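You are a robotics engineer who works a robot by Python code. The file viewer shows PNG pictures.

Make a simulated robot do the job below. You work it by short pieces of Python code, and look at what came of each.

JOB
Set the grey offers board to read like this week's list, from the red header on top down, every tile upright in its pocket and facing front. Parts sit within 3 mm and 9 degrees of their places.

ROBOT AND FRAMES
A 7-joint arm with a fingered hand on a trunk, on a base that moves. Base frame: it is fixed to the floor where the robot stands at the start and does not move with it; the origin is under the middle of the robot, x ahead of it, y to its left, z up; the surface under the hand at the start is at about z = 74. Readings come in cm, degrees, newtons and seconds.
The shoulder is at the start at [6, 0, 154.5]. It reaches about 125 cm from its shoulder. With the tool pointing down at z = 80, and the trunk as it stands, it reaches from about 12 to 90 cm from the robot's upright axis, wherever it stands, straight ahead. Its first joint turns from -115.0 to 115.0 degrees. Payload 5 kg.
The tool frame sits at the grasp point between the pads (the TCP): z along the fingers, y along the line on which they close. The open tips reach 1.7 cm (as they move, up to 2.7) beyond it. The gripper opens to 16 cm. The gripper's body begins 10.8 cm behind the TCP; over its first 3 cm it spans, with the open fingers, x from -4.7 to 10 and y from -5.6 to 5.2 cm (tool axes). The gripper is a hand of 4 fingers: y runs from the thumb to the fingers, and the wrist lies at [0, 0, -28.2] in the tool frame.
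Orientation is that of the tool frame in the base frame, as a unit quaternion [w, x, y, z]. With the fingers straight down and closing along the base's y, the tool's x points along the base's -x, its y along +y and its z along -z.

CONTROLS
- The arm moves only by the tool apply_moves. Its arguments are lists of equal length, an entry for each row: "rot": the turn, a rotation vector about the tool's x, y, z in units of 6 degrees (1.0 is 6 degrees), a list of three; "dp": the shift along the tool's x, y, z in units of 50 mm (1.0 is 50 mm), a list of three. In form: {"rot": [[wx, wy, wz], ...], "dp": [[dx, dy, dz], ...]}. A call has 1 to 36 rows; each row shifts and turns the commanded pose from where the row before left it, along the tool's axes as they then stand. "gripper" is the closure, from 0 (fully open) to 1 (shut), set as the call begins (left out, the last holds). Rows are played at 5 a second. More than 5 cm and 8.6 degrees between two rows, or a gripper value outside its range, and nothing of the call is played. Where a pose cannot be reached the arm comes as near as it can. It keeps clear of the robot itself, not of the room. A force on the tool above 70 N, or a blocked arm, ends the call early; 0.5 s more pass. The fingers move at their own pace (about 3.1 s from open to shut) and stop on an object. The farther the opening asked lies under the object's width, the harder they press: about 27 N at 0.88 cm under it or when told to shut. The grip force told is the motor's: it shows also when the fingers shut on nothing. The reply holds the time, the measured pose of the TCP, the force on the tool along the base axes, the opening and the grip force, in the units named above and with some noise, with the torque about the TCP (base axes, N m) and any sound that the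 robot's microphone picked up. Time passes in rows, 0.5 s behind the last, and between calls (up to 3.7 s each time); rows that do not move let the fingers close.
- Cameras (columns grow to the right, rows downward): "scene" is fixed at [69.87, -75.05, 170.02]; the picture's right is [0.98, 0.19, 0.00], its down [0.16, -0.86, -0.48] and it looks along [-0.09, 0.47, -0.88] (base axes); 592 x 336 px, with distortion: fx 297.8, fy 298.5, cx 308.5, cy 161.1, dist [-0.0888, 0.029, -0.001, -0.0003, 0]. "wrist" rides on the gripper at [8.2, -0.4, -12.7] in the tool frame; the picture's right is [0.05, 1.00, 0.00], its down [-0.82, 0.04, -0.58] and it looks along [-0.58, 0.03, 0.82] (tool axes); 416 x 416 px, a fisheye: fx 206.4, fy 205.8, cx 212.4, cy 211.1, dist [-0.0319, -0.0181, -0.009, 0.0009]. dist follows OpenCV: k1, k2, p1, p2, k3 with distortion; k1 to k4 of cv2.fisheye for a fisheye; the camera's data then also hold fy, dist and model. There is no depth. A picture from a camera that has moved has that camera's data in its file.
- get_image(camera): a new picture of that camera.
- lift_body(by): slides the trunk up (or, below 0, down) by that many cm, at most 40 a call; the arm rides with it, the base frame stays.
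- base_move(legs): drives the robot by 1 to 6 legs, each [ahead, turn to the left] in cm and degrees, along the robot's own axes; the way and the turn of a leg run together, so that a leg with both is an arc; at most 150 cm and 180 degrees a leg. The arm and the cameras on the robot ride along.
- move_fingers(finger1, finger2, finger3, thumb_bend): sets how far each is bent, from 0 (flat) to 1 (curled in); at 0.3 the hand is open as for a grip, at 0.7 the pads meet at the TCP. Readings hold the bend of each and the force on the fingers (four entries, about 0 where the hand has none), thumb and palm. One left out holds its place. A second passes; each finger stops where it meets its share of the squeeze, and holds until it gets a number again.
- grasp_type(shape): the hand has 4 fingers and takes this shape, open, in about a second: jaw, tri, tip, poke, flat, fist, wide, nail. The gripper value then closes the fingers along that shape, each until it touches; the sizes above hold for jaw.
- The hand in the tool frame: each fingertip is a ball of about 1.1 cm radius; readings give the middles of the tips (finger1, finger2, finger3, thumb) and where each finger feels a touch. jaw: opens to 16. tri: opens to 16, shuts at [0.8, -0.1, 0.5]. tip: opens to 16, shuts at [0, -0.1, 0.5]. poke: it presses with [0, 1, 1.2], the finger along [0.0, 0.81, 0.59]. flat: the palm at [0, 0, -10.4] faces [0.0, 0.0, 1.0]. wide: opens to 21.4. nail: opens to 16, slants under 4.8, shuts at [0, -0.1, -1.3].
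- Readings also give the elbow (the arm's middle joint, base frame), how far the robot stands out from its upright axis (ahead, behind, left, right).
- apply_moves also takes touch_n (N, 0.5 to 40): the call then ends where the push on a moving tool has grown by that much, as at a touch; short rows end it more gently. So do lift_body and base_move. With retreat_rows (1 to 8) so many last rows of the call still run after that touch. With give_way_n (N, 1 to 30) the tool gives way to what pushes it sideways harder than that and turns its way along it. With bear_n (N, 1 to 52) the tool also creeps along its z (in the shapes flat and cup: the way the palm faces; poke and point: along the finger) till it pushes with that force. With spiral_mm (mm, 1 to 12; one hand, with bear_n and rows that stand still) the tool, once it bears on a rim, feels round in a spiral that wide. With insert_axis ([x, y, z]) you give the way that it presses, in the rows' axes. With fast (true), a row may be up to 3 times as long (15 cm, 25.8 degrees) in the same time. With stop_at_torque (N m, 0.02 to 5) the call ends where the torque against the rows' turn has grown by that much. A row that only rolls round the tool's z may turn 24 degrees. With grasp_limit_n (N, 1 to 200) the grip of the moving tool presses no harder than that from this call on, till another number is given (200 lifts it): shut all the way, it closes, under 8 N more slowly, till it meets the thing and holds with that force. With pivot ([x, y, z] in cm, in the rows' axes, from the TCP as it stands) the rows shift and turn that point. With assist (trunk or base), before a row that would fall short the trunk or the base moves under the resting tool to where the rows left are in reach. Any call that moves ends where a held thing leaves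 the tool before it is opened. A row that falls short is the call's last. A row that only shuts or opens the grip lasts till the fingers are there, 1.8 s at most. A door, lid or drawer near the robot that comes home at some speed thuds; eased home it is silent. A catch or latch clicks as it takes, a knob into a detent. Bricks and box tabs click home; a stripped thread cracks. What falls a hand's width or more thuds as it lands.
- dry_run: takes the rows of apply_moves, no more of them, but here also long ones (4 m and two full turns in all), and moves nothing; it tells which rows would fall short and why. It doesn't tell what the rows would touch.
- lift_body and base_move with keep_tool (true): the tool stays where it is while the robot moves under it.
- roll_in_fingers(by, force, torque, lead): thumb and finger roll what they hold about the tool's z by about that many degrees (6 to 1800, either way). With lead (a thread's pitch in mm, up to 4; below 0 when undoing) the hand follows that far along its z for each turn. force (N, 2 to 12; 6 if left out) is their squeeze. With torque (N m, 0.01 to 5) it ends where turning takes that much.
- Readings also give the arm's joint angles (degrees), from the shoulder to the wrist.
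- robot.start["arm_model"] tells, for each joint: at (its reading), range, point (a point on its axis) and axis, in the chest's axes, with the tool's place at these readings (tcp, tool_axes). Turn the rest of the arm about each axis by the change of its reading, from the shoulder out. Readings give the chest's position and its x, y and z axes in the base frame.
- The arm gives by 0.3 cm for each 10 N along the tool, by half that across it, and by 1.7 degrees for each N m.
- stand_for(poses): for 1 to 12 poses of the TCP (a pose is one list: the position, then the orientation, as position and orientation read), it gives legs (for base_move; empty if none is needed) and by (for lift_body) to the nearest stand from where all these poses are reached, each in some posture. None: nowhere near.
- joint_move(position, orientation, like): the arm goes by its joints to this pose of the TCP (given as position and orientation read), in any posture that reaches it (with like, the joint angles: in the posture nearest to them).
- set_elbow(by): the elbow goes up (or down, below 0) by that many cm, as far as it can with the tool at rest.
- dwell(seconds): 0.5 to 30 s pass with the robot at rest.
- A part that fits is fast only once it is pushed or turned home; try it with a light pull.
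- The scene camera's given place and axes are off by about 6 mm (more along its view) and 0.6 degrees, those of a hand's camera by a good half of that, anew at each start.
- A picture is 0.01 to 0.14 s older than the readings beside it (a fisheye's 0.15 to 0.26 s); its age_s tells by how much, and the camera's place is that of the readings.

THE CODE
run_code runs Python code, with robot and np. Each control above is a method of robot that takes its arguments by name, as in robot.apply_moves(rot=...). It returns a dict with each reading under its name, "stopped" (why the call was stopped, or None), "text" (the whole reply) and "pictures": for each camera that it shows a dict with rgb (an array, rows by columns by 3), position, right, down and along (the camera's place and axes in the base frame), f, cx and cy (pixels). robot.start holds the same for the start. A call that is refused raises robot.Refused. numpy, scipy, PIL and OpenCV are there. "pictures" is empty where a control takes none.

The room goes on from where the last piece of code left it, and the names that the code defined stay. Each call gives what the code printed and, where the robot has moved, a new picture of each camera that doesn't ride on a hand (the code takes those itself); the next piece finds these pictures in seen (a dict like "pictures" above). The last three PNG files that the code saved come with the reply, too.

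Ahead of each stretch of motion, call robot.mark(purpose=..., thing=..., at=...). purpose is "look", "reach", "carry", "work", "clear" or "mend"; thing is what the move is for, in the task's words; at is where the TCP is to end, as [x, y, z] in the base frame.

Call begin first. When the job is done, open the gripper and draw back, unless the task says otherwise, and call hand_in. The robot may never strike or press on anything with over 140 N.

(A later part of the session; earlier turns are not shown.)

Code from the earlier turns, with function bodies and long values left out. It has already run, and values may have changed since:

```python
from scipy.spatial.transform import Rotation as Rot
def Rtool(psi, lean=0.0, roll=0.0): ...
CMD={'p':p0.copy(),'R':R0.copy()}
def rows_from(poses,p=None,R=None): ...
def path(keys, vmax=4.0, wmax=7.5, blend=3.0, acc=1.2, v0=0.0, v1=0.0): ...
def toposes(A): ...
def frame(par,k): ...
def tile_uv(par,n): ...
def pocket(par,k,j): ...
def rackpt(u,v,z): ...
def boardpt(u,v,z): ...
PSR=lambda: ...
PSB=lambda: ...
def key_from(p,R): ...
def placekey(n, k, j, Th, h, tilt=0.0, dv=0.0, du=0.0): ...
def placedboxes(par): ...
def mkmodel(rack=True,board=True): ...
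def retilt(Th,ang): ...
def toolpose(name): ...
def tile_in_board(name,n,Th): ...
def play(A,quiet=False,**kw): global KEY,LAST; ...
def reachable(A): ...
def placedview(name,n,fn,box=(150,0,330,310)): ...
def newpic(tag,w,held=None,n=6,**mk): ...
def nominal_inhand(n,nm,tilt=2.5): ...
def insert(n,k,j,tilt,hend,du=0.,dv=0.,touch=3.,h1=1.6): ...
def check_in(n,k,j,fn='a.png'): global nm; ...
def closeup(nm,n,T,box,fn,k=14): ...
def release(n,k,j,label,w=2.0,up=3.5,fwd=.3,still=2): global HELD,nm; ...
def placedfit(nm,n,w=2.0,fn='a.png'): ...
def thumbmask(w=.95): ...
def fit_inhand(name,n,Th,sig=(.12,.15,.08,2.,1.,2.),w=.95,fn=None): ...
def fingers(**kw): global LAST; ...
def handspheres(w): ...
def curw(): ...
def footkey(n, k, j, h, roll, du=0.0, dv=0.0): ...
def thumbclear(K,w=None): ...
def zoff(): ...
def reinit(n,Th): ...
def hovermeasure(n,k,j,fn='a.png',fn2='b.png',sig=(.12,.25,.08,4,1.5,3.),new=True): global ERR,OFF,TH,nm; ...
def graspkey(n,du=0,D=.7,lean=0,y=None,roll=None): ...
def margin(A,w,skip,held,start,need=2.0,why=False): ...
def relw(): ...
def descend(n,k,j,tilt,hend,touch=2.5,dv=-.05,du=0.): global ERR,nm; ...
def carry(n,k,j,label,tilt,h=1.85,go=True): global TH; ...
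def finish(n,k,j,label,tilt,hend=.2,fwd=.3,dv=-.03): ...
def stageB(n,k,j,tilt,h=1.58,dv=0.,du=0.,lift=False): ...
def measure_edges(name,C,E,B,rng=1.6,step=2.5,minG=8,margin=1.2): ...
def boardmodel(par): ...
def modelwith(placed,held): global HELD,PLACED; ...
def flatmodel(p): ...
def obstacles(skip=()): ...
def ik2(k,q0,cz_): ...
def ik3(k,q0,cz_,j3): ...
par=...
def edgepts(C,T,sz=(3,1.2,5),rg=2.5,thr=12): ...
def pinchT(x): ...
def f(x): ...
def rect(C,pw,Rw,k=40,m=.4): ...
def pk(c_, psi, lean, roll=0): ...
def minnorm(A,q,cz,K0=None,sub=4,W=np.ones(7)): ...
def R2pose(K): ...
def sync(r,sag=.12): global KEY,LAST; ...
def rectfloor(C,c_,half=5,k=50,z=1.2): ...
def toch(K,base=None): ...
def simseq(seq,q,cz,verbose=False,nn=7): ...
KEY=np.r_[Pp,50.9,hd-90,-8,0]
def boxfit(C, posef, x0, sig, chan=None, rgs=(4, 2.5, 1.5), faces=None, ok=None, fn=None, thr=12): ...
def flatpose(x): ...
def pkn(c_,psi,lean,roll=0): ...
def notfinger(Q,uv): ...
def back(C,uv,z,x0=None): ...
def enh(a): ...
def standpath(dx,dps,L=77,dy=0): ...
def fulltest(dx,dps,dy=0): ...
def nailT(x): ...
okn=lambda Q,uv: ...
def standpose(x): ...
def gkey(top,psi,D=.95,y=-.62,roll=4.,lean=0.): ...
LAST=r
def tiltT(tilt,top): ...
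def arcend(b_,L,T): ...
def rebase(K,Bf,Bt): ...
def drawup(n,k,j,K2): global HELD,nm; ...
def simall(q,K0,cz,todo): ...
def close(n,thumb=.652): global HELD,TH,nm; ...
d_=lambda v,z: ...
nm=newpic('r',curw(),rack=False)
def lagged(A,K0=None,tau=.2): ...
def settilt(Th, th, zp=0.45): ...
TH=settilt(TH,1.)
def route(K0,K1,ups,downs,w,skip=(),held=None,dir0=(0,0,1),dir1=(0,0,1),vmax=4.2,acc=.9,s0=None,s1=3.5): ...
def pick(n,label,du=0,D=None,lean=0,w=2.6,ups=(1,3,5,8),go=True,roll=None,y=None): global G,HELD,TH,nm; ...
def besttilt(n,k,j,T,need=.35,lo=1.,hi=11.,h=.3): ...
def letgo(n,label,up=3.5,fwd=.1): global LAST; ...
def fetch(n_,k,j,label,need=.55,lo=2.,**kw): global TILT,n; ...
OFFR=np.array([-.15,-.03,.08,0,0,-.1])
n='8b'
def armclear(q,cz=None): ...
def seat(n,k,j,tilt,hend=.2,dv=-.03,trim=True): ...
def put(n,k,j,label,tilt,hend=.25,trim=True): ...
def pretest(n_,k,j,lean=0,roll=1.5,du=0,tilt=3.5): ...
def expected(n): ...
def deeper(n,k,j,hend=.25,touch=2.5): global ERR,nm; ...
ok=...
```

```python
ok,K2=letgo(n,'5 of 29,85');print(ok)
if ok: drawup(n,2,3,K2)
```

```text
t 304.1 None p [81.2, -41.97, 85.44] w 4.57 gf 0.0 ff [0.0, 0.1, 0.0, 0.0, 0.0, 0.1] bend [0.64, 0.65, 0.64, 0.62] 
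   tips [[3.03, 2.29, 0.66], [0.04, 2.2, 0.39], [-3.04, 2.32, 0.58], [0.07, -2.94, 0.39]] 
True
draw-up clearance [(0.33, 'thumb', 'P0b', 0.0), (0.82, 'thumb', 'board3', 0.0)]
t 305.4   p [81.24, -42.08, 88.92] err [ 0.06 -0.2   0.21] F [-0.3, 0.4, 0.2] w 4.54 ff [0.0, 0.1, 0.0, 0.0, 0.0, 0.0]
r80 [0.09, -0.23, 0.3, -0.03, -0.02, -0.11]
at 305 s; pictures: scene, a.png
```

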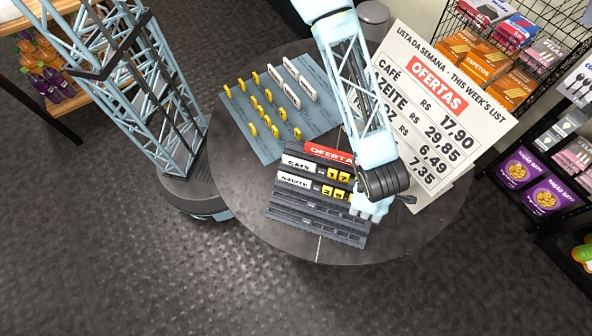

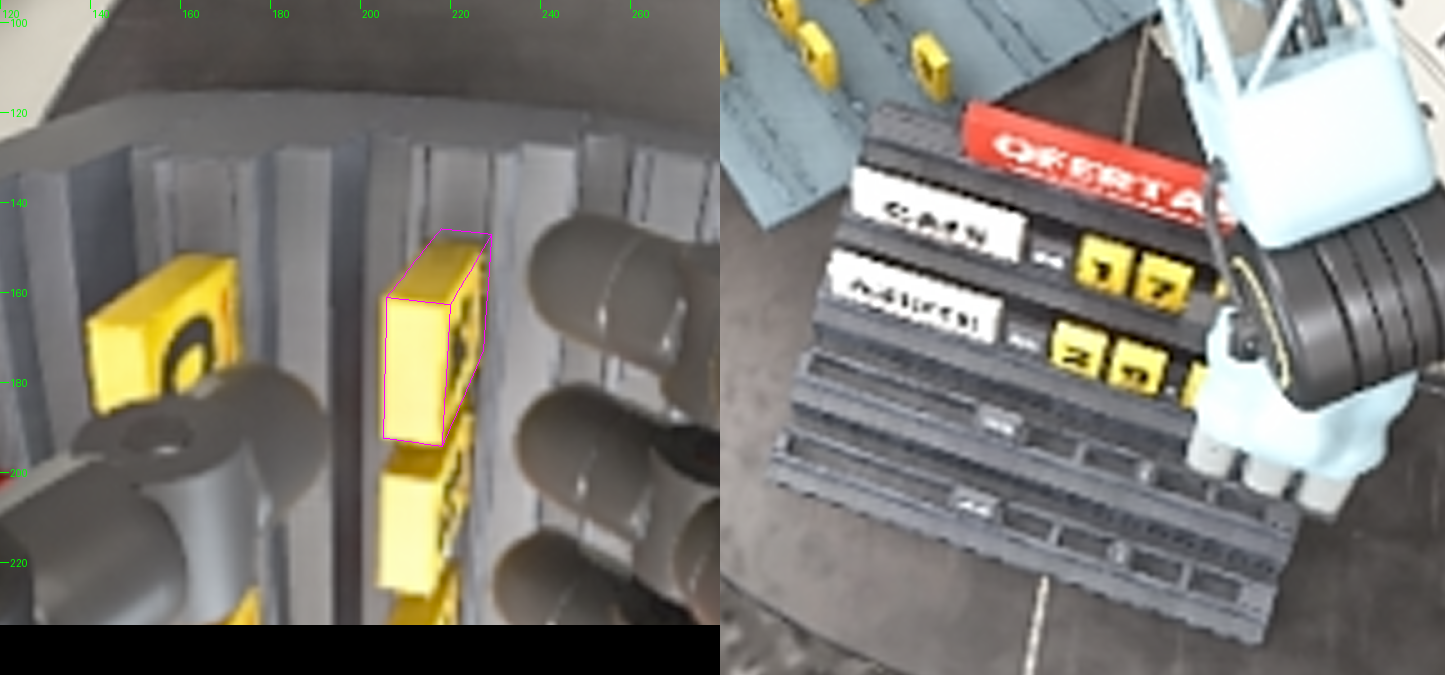

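```python
KEY[2]+=.37;CMD['p'],CMD['R']=toposes([KEY])[0]
def expected(n):
    th=np.degrees(Rot.from_matrix(TH[1]).as_rotvec())[0]
    if len(n)<3: T=settilt(TH,th-.8);return T[0]+[0,.08,0],T[1]
    return settilt(TH,th+1.5)
if pretest('ARROZ',3,'w',roll=5,du=1): print(fetch('ARROZ',3,'w','ARROZ',need=.4,roll=5,du=1,y=.13,D=.75))
```

```text
ARROZ 24 every row is in reach
  end j [  3.  89. -42.  90.  89.  50.   4.] arm to list 11.0
route margin 0.31 rows 20 via [ 81.18 -41.88  90.08] [ 66.73 -28.46  98.84] [54.83  4.88 86.53] list (6.63, 'thumb', 'list', 11.7)
at grasp [(1.39, 'f1', 'LEITE', 0.0), (1.39, 'f2', 'LEITE', 0.0), (1.39, 'f3', 'LEITE', 0.0), (2.92, 'f1', 'rack', 0.0)]
t 309.8   p [54.85, 4.68, 79.16] err [ 0.02 -0.2  -0.37] F [0.6, 1.0, 0.0] w 2.78 ff [0.0, 0.1, 0.0, 0.0, 0.1, 0.0]
   j [-35.7, 81.3, -18.8, 108.5, 125.4, 23.9, 40.5] tips [[3.03, 2.29, 0.66], [-0.06, 2.24, 0.62], [-2.97, 2.38, 0.61], [-0.04, -2.56, 0.41]] 
g81 [-0.02, 0.01, 0.05, -0.02, 0.28, 0.01]
grasp err uvz [ 0.01 -0.09 -0.24] [-0.04  0.22  0.32] off [-0.09  0.04  0.28]
t 311.2   p [54.82, 4.65, 79.18] err [-0.01 -0.23 -0.35] F [-1.7, -0.7, 0.2] w 1.14 ff [3.9, 4.3, 3.2, 0.0, 11.0, 0.0]
   j [-35.7, 81.3, -18.8, 108.6, 125.5, 23.9, 40.5] tips [[3.07, 1.56, 0.61], [0.03, 1.53, 0.6], [-2.97, 1.41, 0.61], [-0.02, -1.69, 0.33]] [[3.0, 0.67, 0.7], [0.04, 0.57, 0.6], [-3.03, 0.6, 0.55], [-0.06, -0.64, 0.34]]
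c82 [0.01, -0.02, 0.05, -0.05, 0.31, 0.02]
inhand n 90 rms 0.22 top [-1.06  0.11 -0.39] bottom [-1.17  0.24  4.6 ] rot [-1.54 -1.2   0.15] sd [0.03 0.   0.04 0.2  0.62 0.09]
tilt 8.5
route margin 0.23 rows 20 via [54.83  4.88 86.53] [ 51.19 -26.78  99.29] [ 58.43 -43.14  90.77] list (9.88, 'cam', 'list', 0.0)
t 315.6   p [58.34, -43.39, 84.03] err [-0.09 -0.25 -0.24] F [0.1, 0.6, -0.6] w 1.09 ff [3.9, 4.1, 3.5, 0.0, 11.4, 0.1]
   j [1.6, 88.7, -43.7, 91.8, 92.1, 52.0, 1.9] tips [[3.01, 1.36, 0.58], [-0.05, 1.42, 0.6], [-2.97, 1.41, 0.61], [-0.02, -1.69, 0.33]] [[3.02, 0.49, 0.58], [0.06, 0.63, 0.54], [-3.05, 0.64, 0.56], [0.03, -0.69, 0.31]]
h83 [-0.12, 0.09, -0.07, -0.1, 0.24, 0.03]
inhand n 90 rms 0.2 top [-1.03  0.12 -0.37] bottom [-1.14  0.17  4.63] rot [-0.57 -1.29 -0.79] sd [0.03 0.   0.04 0.19 0.57 0.09]
>> bottom - pocket [-0.06 -0.03  1.89] yaw lean tilt [0.71 0.   8.16]
   off [-0.03 -0.01 -0.01  0.22  0.04 -0.39]
tilt now 8.0
True
at 316 s; pictures: scene, c.png, a.png, b.png
```

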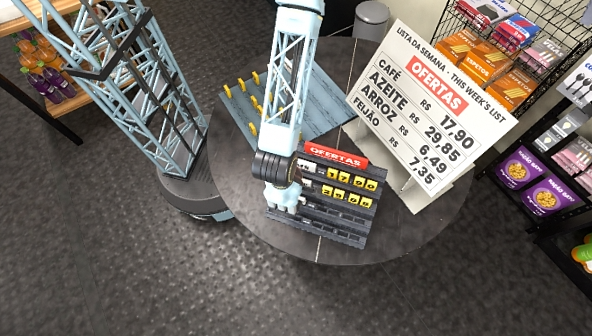

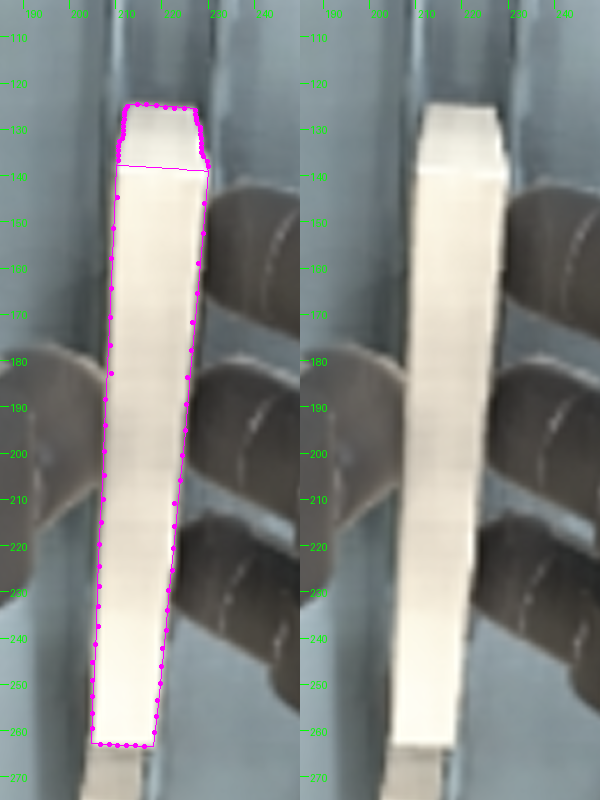

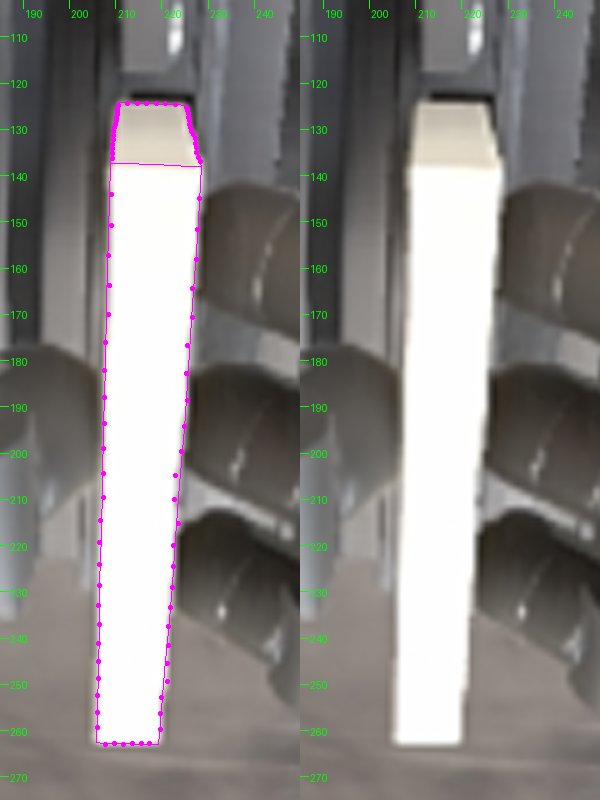

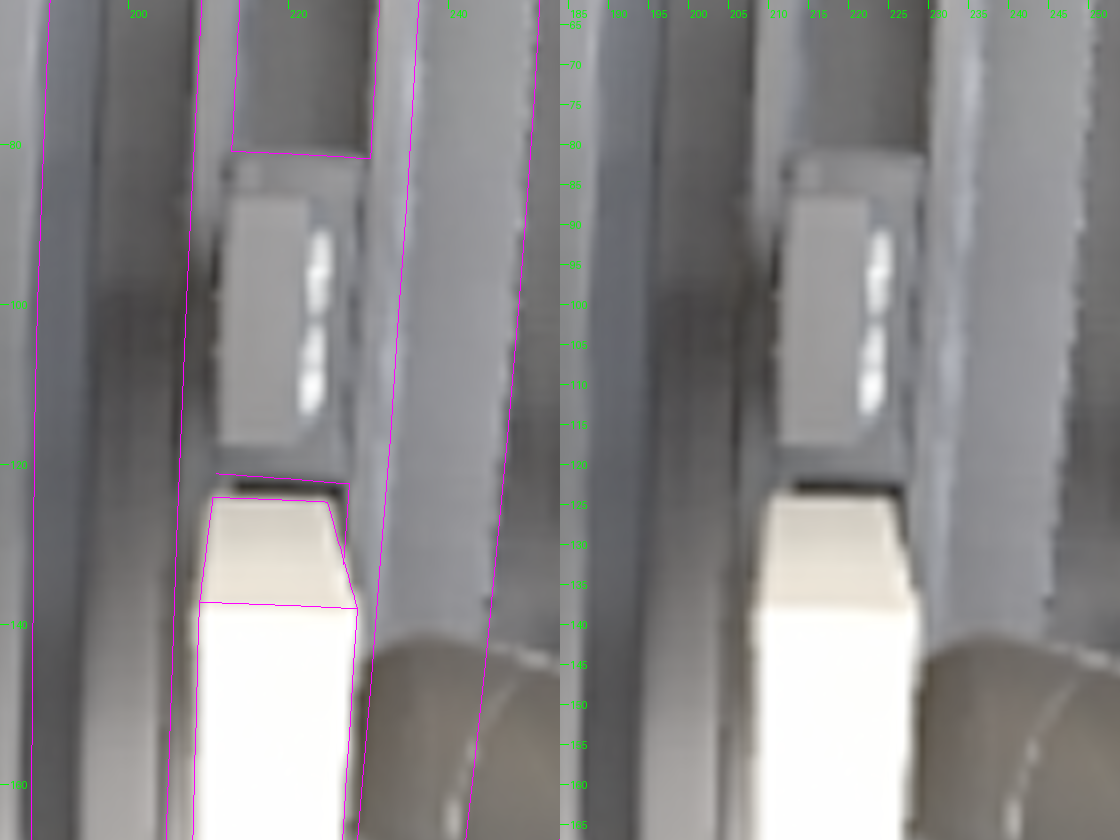

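```python
print(put(n,3,'w','ARROZ',7.7,hend=.35,trim=False))
```

```text
first step [ 0.05 -0.   -0.2  -0.71  0.   -0.46] end clearance [(0.37, 'thumb', 'PAZEITE', 0.0), (1.31, 'thumb', 'board6', 0.0), (1.44, 'thumb', 'board7', 0.0)]
t 317.1   p [58.47, -43.25, 82.67] err [-0.02 -0.16 -0.22] F [0.2, 0.6, 0.7] w 1.08 ff [4.1, 4.1, 3.4, 0.0, 12.4, 0.1]
   j [1.8, 89.8, -42.9, 90.8, 92.8, 50.8, 2.4] tips [[3.01, 1.36, 0.58], [-0.05, 1.42, 0.6], [-2.97, 1.41, 0.61], [-0.02, -1.69, 0.33]] [[3.0, 0.53, 0.43], [0.1, 0.61, 0.61], [-2.9, 0.59, 0.44], [0.0, -0.62, 0.35]]
i84 [-0.03, 0.2, -0.02, -0.11, 0.31, 0.06]
>> foot - pocket [-0.03  0.02  0.49] yaw lean tilt [0.19 0.14 7.74]
   top face shift px [0.36 0.04]
in
t 318.3   p [58.45, -43.27, 82.65] err [-0.04 -0.18 -0.24] F [0.0, 0.4, 0.2] w 1.64 ff [0.1, 0.0, 0.0, 0.0, 0.3, 0.0]
   j [1.8, 89.7, -42.9, 90.8, 92.9, 50.7, 2.3] tips [[3.04, 1.67, 0.57], [-0.04, 1.58, 0.63], [-3.0, 1.8, 0.59], [-0.04, -2.04, 0.47]] 
fingers not clear
False
at 318 s; pictures: scene, b.png
```

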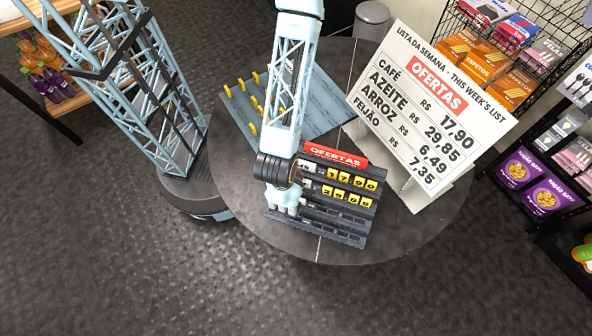

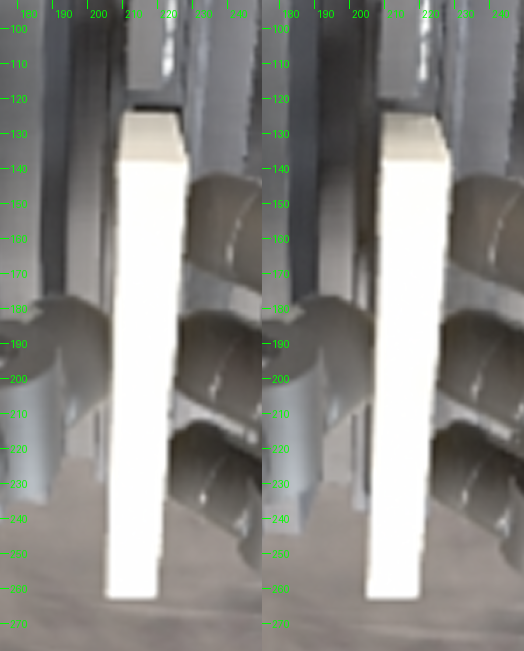

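```python
nm=newpic('q',curw(),held=(n,TH),rack=False)
T_=fit_inhand(nm,n,(TH[0]+[0,-.2,.45],TH[1]),fn='c.png',w=curw(),sig=(.2,.3,.3,5,2,2));pb,ang=tile_in_board(nm,n,T_);e_=pb-pocket(par,3,'w');print(e_,ang)
if T_[0][2]-TH[0][2]>.25:
    o,Rb=frame(par,'b');r=drawup(n,3,'w',KEY+np.r_[Rb@[0,-.1,3.5],0,0,0])
```

```text
q85 [0.03, 0.12, 0.1, -0.18, 0.39, 0.19]
inhand n 90 rms 0.23 top [-0.98 -0.02 -0.23] bottom [-1.28  0.05  4.76] rot [-0.73 -3.35 -0.46] sd [0.04 0.   0.05 0.21 0.64 0.1 ]
[-0.16  0.12  0.18] [-0.05 -1.83  7.69]
at 318 s; pictures: c.png
```

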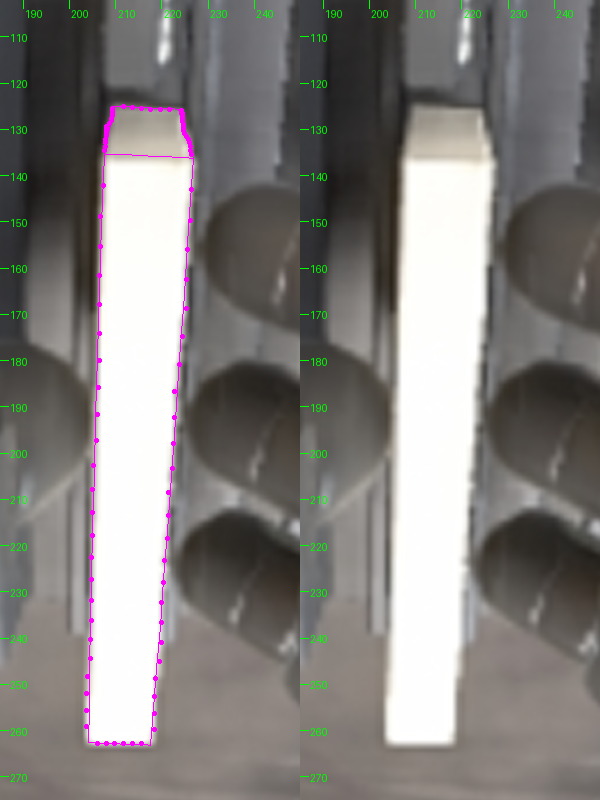

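```python
r=drawup(n,3,'w',KEY+np.r_[0,0,3.5,0,0,0])
tp,tR=toolpose(nm);Pk=pocket(par,3,'w');T0=(tR.T@(boardpt(*(Pk+[0,0,5]))-tp),tR.T@Rtool(PSB()))
T_=fit_inhand(nm,n,T0,fn='c.png',w=curw(),sig=(.2,.3,.3,5,2,2));tp_=(tp+tR@T_[0]-frame(par,'b')[0])@frame(par,'b')[1];print('top - nominal',tp_-Pk-[0,0,5],tile_in_board(nm,n,T_)[1])
```

```text
draw-up clearance [(0.27, 'thumb', 'PAZEITE', 0.0), (1.22, 'thumb', 'board7', 0.0)]
t 319.7   p [58.46, -43.27, 85.89] err [-0.03 -0.18 -0.5 ] F [0.3, 0.2, 0.4] w 1.84 ff [0.1, 0.1, 0.0, 0.0, 0.1, 0.0]
r86 [-0.03, -0.17, 0.09, 0.12, 0.26, 0.18]
inhand n 90 rms 0.27 top [-1.08 -0.16  3.06] bottom [-1.3   0.49  8.01] rot [-7.49 -2.64 -0.53] sd [0.05 0.02 0.05 0.17 0.45 0.11]
top - nominal [0.03 0.02 0.09] [ 0.08 -1.34  0.75]
at 320 s; pictures: scene, a.png, c.png
```

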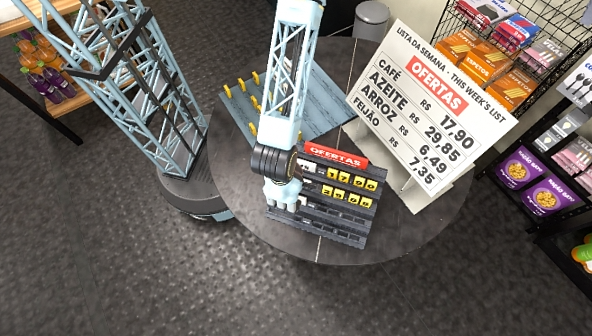

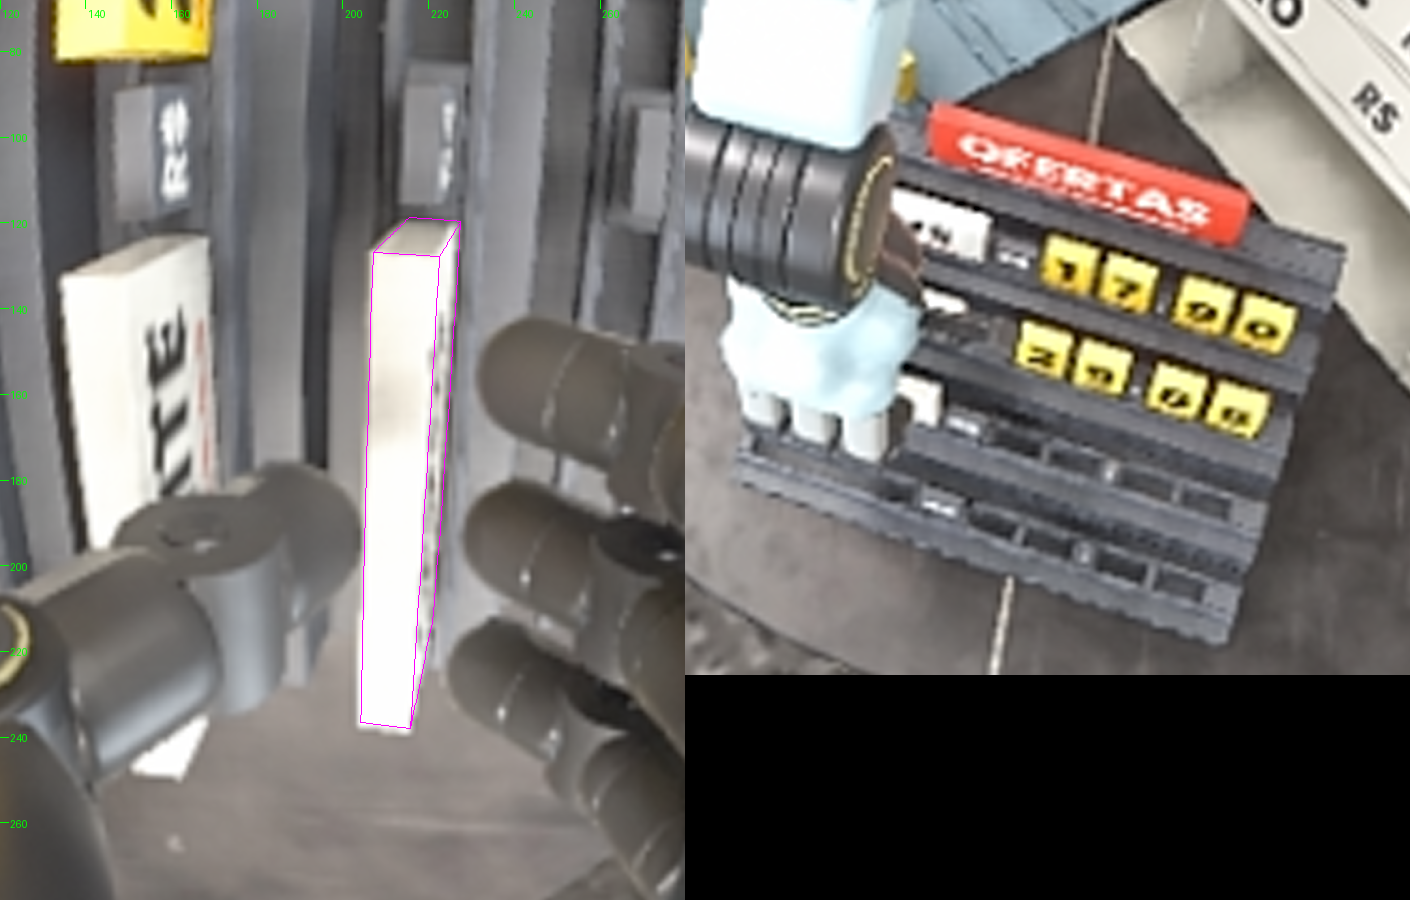

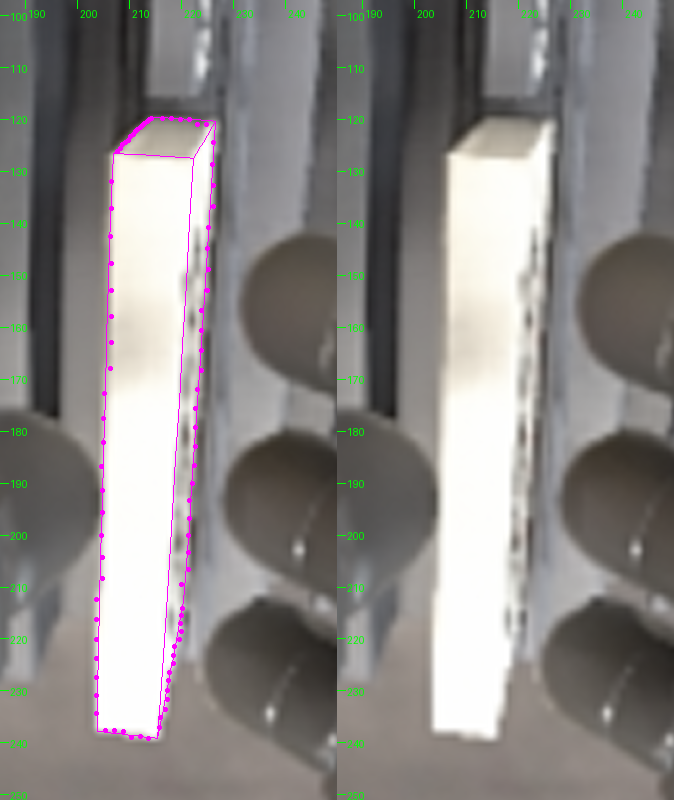

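```python
OFFR=np.array([-.14,0.,.18,0,0,-.15]);OFFB=np.array([-.08,-.01,.05,0,0,-.2])
if pretest('6b',3,1): print(fetch('6b',3,1,'6 of 6,49',roll=1.5))
```

```text
6b 20 every row is in reach
  end j [ 10.  94. -42.  63.  76.  58.  26.] arm to list 22.0
route margin 0.25 rows 15 via [ 58.49 -43.09  87.39] [ 52.83 -32.7   94.59] [ 42.32 -13.4   86.53] list (20.8, 'thumb', 'list', 9.3)
at grasp [(0.46, 'f2', '9c', 0.0), (1.03, 'f1', '7a', 0.0), (1.03, 'f3', '6a', 0.0), (1.05, 'f1', '9c', 0.0)]
t 323.2   p [42.19, -13.68, 79.17] err [-0.13 -0.28 -0.36] F [-0.4, 0.0, 0.0] w 2.75 ff [0.2, 0.0, 0.0, 0.1, 0.0, 0.0]
   j [-25.9, 88.2, -24.4, 121.7, 138.5, 38.9, 14.2] tips [[3.02, 2.33, 0.57], [-0.01, 2.32, 0.54], [-3.01, 2.24, 0.6], [0.04, -2.58, 0.39]] 
g87 [-0.04, 0.08, 0.09, -0.1, -0.04, -0.03]
grasp err uvz [ 0.02 -0.13 -0.13] [0.07 0.44 0.09] off [-0.07  0.1   0.28]
t 324.5 None p [42.21, -13.67, 79.14] w 4.14 gf 4.5 ff [0.0, 4.5, 0.0, 0.0, 4.5, 0.0] bend [0.64, 0.73, 0.64, 0.64] 
   tips [[3.02, 2.33, 0.57], [-0.03, 0.66, 0.05], [-3.01, 2.24, 0.6], [0.0, -2.45, 0.45]] [None, [0.08, -0.14, 0.16], None, [0.02, -1.43, 0.23]]
c88 [-0.08, 0.12, 0.05, -0.13, -0.03, -0.01]
inhand n 57 rms 0.26 top [-0.07 -0.77 -0.4 ] bottom [-0.19 -0.06  4.55] rot [-8.13 -1.48 -0.39] sd [0.03 0.01 0.05 0.24 0.26 0.43]
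tilt 3.5
route margin 0.12 rows 19 via [ 42.32 -13.4   86.53] [ 54.95 -31.43  98.58] [ 71.99 -45.39  90.63] list (18.28, 'cam', 'liststand', 19.0)
t 328.8   p [71.92, -45.73, 83.84] err [-0.07 -0.34 -0.29] F [-0.7, -0.2, -0.6] w 3.99 ff [0.0, 5.7, 0.0, 0.0, 5.7, 0.0]
   j [8.1, 92.0, -42.4, 66.8, 77.7, 56.4, 23.8] tips [[3.02, 2.33, 0.57], [-0.05, 0.77, 0.03], [-3.01, 2.24, 0.6], [-0.05, -2.28, 0.41]] [None, [-0.01, -0.04, 0.23], None, [-0.04, -1.2, 0.19]]
h89 [0.02, 0.12, 0.04, -0.15, 0.25, -0.0]
inhand n 56 rms 0.21 top [-0.05 -0.64 -0.47] bottom [-0.18  0.02  4.49] rot [-7.64 -1.44  0.46] sd [0.03 0.01 0.05 0.21 0.27 0.36]
>> bottom - pocket [-0.04 -0.1   1.77] yaw lean tilt [-0.92  0.13  4.89]
   off [ 0.01  0.12  0.2   0.06 -0.22 -0.28]
tilt now 4.0
True
at 329 s; pictures: scene, c.png, a.png, b.png
```

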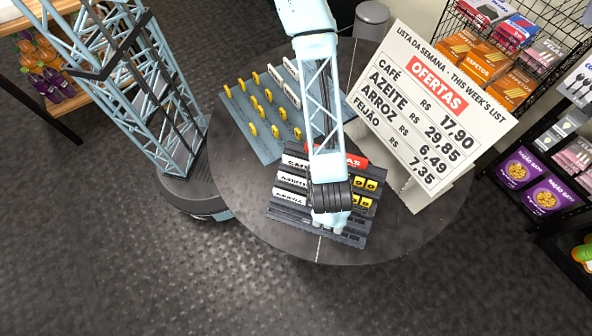

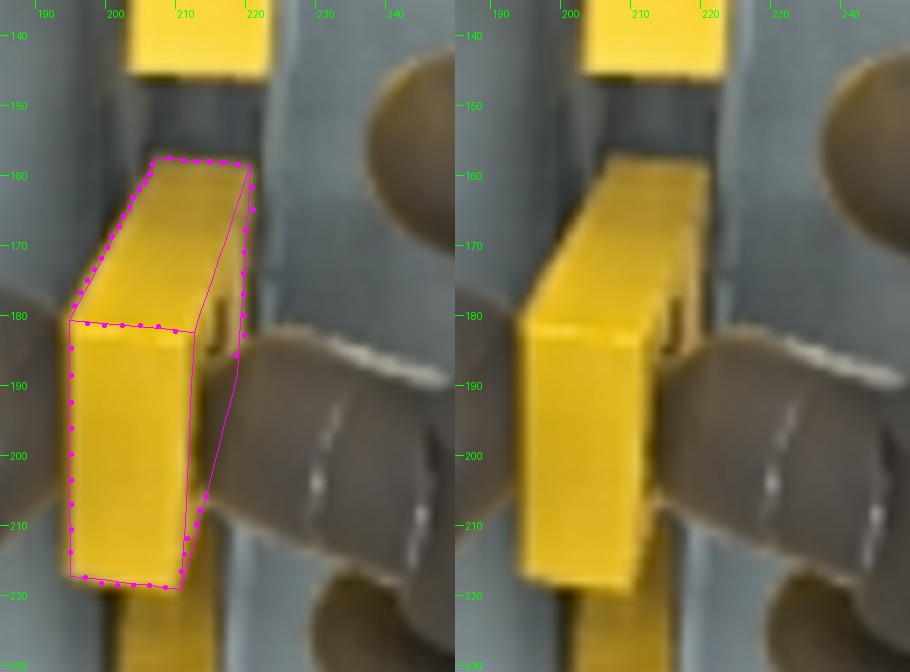

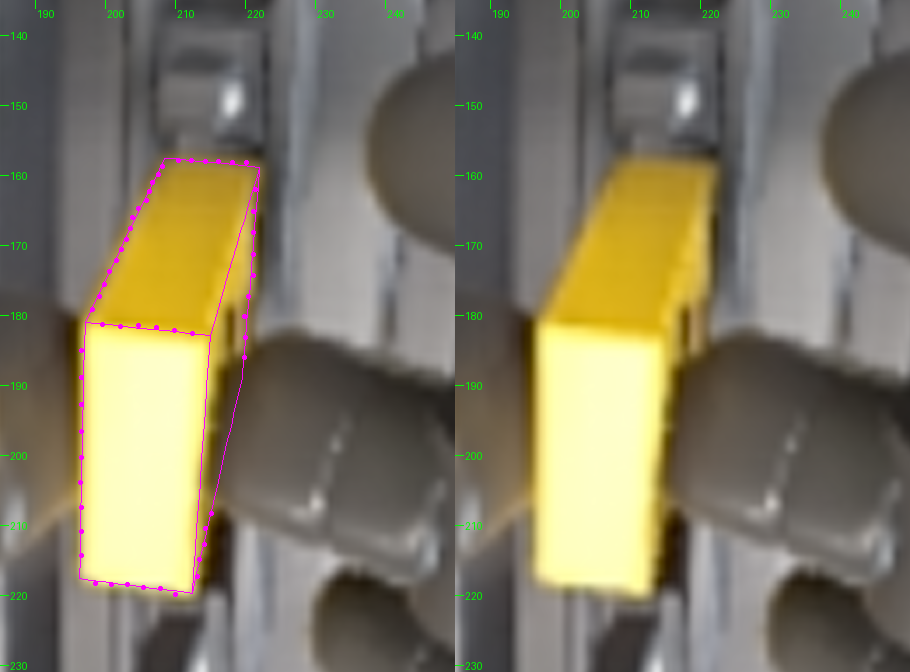

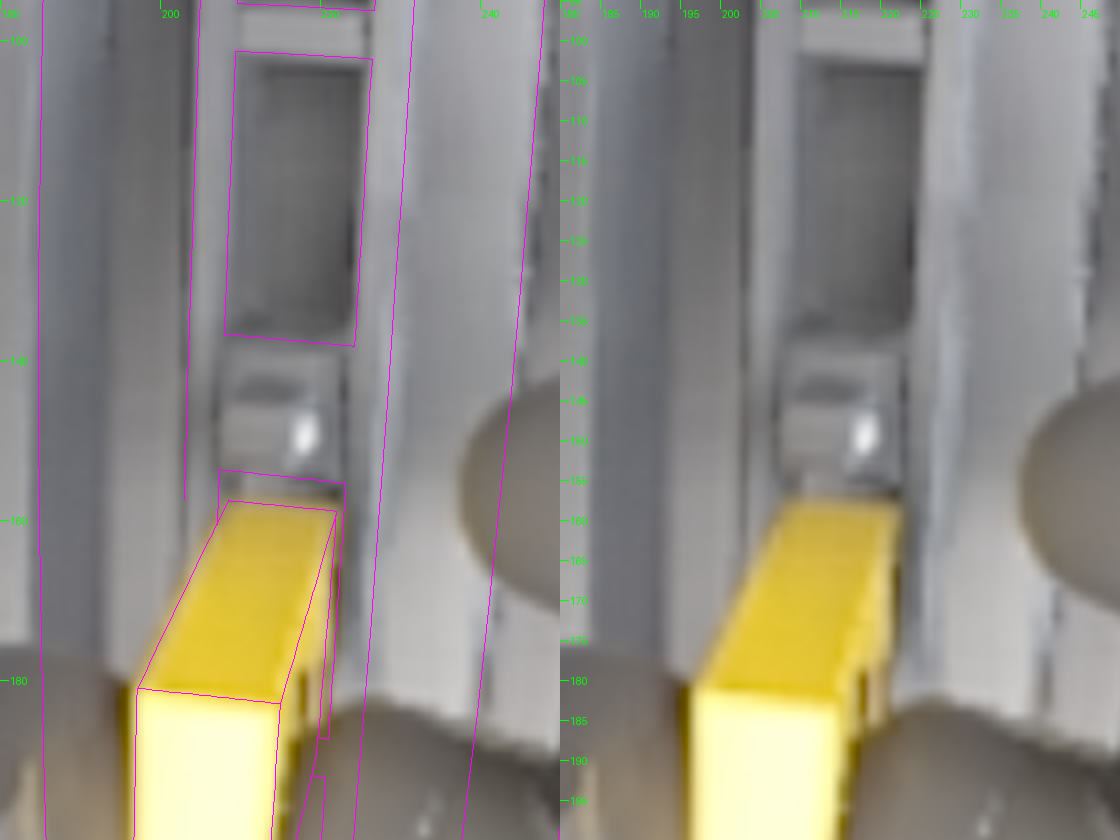

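```python
print(put(n,3,1,'6 of 6,49',4.,trim=False))
```

```text
first step [ 0.08  0.11 -0.19  0.9  -0.14 -0.89] end clearance [(0.55, 'thumb', 'P9b', 0.0), (1.13, 'thumb', 'board6', 0.0), (1.21, 'thumb', 'board7', 0.0)]
t 330.4   p [72.13, -45.54, 82.26] err [ 0.05 -0.29 -0.36] F [-0.3, 0.6, -0.6] w 3.99 ff [0.0, 5.8, 0.0, 0.0, 5.9, 0.0]
   j [8.2, 93.5, -42.2, 64.9, 77.1, 55.6, 24.3] tips [[3.02, 2.33, 0.57], [-0.05, 0.77, 0.03], [-3.01, 2.24, 0.6], [-0.05, -2.28, 0.41]] [None, [0.02, 0.04, 0.25], None, [-0.05, -1.23, 0.24]]
i90 [0.05, 0.05, -0.08, -0.11, 0.24, 0.25]
>> foot - pocket [0.   0.08 0.26] yaw lean tilt [ 0.17 -0.27  4.43]
   top face shift px [-0.04 -0.13]
in
t 331.7 None p [72.12, -45.56, 82.28] w 4.56 gf 0.0 ff [0.0, 0.0, 0.0, 0.1, 0.0, 0.1] bend [0.64, 0.64, 0.64, 0.61] 
   tips [[3.02, 2.33, 0.57], [-0.01, 2.26, 0.56], [-3.01, 2.24, 0.6], [0.0, -2.9, 0.34]] 
draw-up clearance [(0.15, 'thumb', 'P9b', 0.0), (0.73, 'thumb', 'board7', 0.0)]
t 333.0   p [72.08, -45.53, 85.87] err [ 0.01 -0.18 -0.25] F [-0.2, 0.4, 0.6] w 4.56 ff [0.0, 0.1, 0.0, 0.1, 0.1, 0.1]
r91 [0.0, 0.02, 0.15, -0.13, -0.01, -0.02]
True
at 333 s; pictures: scene, b.png, a.png
```

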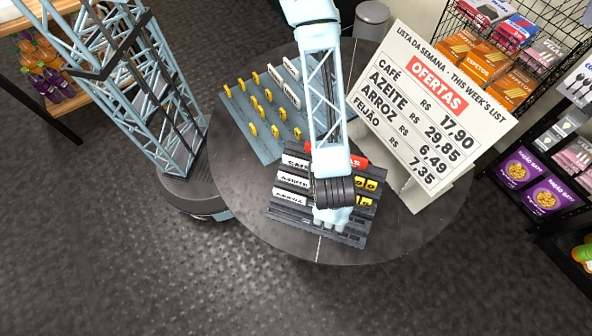

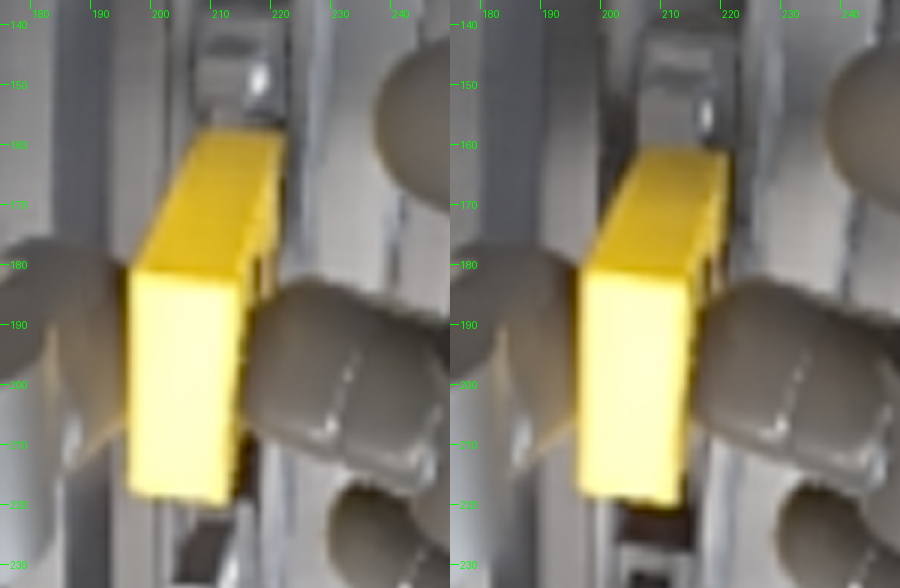

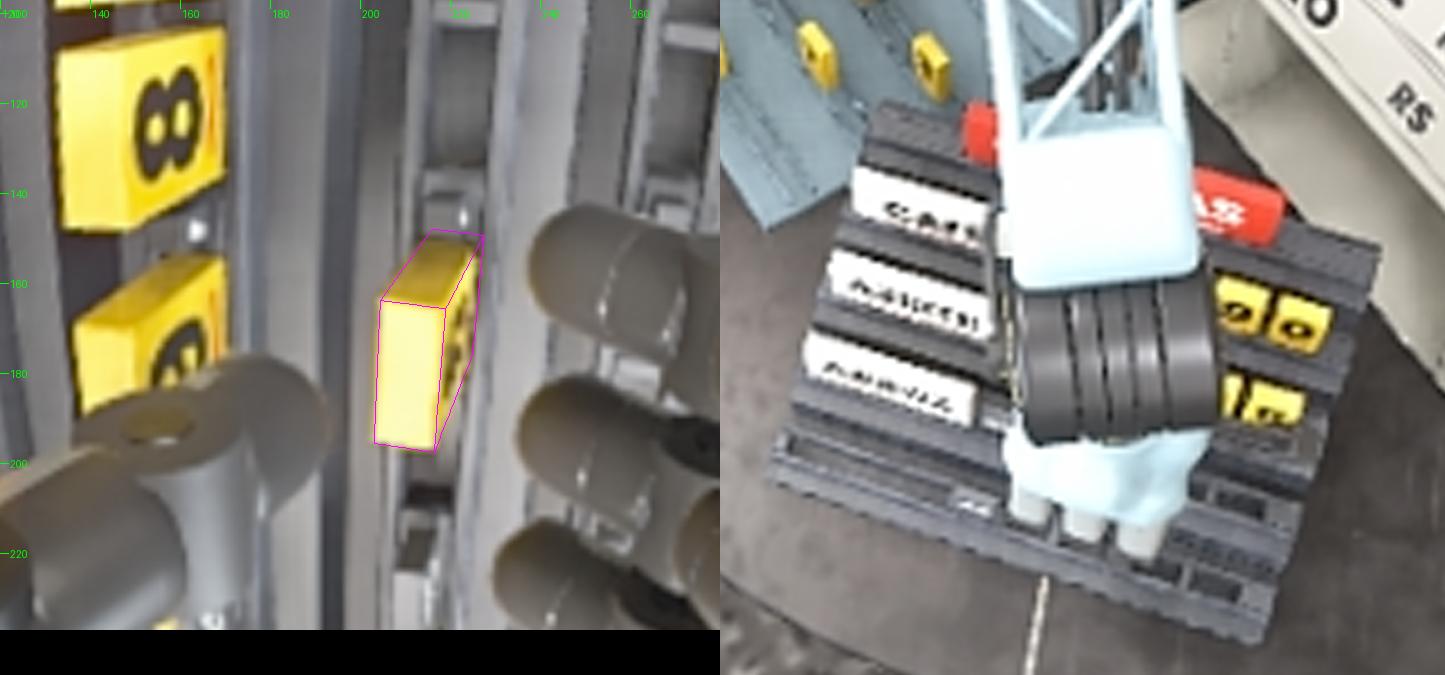

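```python
OFFR=np.array([-.12,.05,.2,0,0,-.1]);OFFB=np.array([-.05,.05,.15,0,0,-.2])
def expected(n):
    th=np.degrees(Rot.from_matrix(TH[1]).as_rotvec())[0]
    if len(n)<3: T=settilt(TH,th-(1.5 if LAST['finger forces'][4]<3.6 else -.3));return T[0]+[0,.1,0],T[1]
    return settilt(TH,th+1.)
if pretest('4',3,2): print(fetch('4',3,2,'4 of 6,49',roll=1.5))
```

```text
4 29 every row is in reach
  end j [ 13.  95. -38.  52.  67.  58.  36.] arm to list 19.8
route margin 0.12 rows 23 via [ 72.07 -45.35  89.12] [ 51.96 -32.73  93.22] [27.1   2.47 86.55] list (18.61, 'cam', 'liststand', 0.0)
at grasp [(0.46, 'f2', '8a', 0.0), (1.05, 'f1', '8a', 0.0), (1.05, 'f3', '8a', 0.0), (1.76, 'thumb', '0a', 0.0)]
t 338.2   p [27.18, 2.34, 79.17] err [ 0.08 -0.13 -0.38] F [-0.3, -0.1, 0.2] w 2.55 ff [0.0, 0.1, 0.0, 0.1, 0.0, 0.0]
   j [-51.4, 89.7, -12.1, 133.1, 163.4, 45.5, 17.4] tips [[2.97, 2.27, 0.74], [0.01, 2.28, 0.58], [-3.05, 2.38, 0.59], [-0.01, -2.53, 0.35]] 
g92 [-0.17, -0.05, 0.11, -0.13, -0.02, -0.06]
grasp err uvz [ 0.07  0.13 -0.13] [0.1  0.34 0.17] off [-0.26  0.01  0.38]
t 339.5 None p [27.19, 2.37, 79.15] w 4.16 gf 3.9 ff [0.0, 3.3, 0.0, 0.0, 3.6, 0.0] bend [0.64, 0.73, 0.63, 0.65] 
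   tips [[2.97, 2.27, 0.74], [-0.07, 0.66, 0.06], [-3.05, 2.38, 0.59], [0.07, -2.52, 0.51]] [None, [0.05, -0.17, 0.09], None, [-0.02, -1.36, 0.17]]
c93 [-0.18, -0.02, 0.07, -0.17, 0.08, -0.05]
inhand n 56 rms 0.23 top [-0.27 -0.89 -0.3 ] bottom [-0.23  0.22  4.58] rot [-12.77   0.46  -0.28] sd [0.03 0.01 0.05 0.25 0.3  0.43]
tilt 2.0
route margin 0.11 rows 24 via [27.1   2.47 86.55] [ 55.37 -33.34  96.8 ] [ 77.02 -45.99  90.79] list (15.58, 'cam', 'liststand', 24.0)
t 344.8   p [77.1, -46.35, 83.93] err [ 0.08 -0.36 -0.36] F [0.2, 0.4, -0.3] w 4.0 ff [0.1, 6.0, 0.0, 0.0, 6.0, 0.0]
   j [8.4, 100.7, -55.5, 50.7, 84.6, 68.5, 34.1] tips [[2.97, 2.27, 0.74], [-0.07, 0.66, 0.06], [-3.05, 2.38, 0.59], [0.07, -2.34, 0.34]] [None, [-0.03, -0.09, 0.18], None, [-0.07, -1.28, 0.19]]
h94 [0.04, 0.14, -0.06, 0.01, 0.27, 0.14]
inhand n 53 rms 0.25 top [-0.16 -0.68 -0.42] bottom [-0.2  -0.01  4.54] rot [-7.7  -0.49  0.66] sd [0.03 0.01 0.05 0.22 0.29 0.43]
>> bottom - pocket [0.02 0.18 1.86] yaw lean tilt [-0.97 -1.09  6.98]
   off [-0.02  0.17  0.27  0.06 -0.02 -0.43]
tilt now 4.0
True
at 345 s; pictures: scene, c.png, a.png, b.png
```

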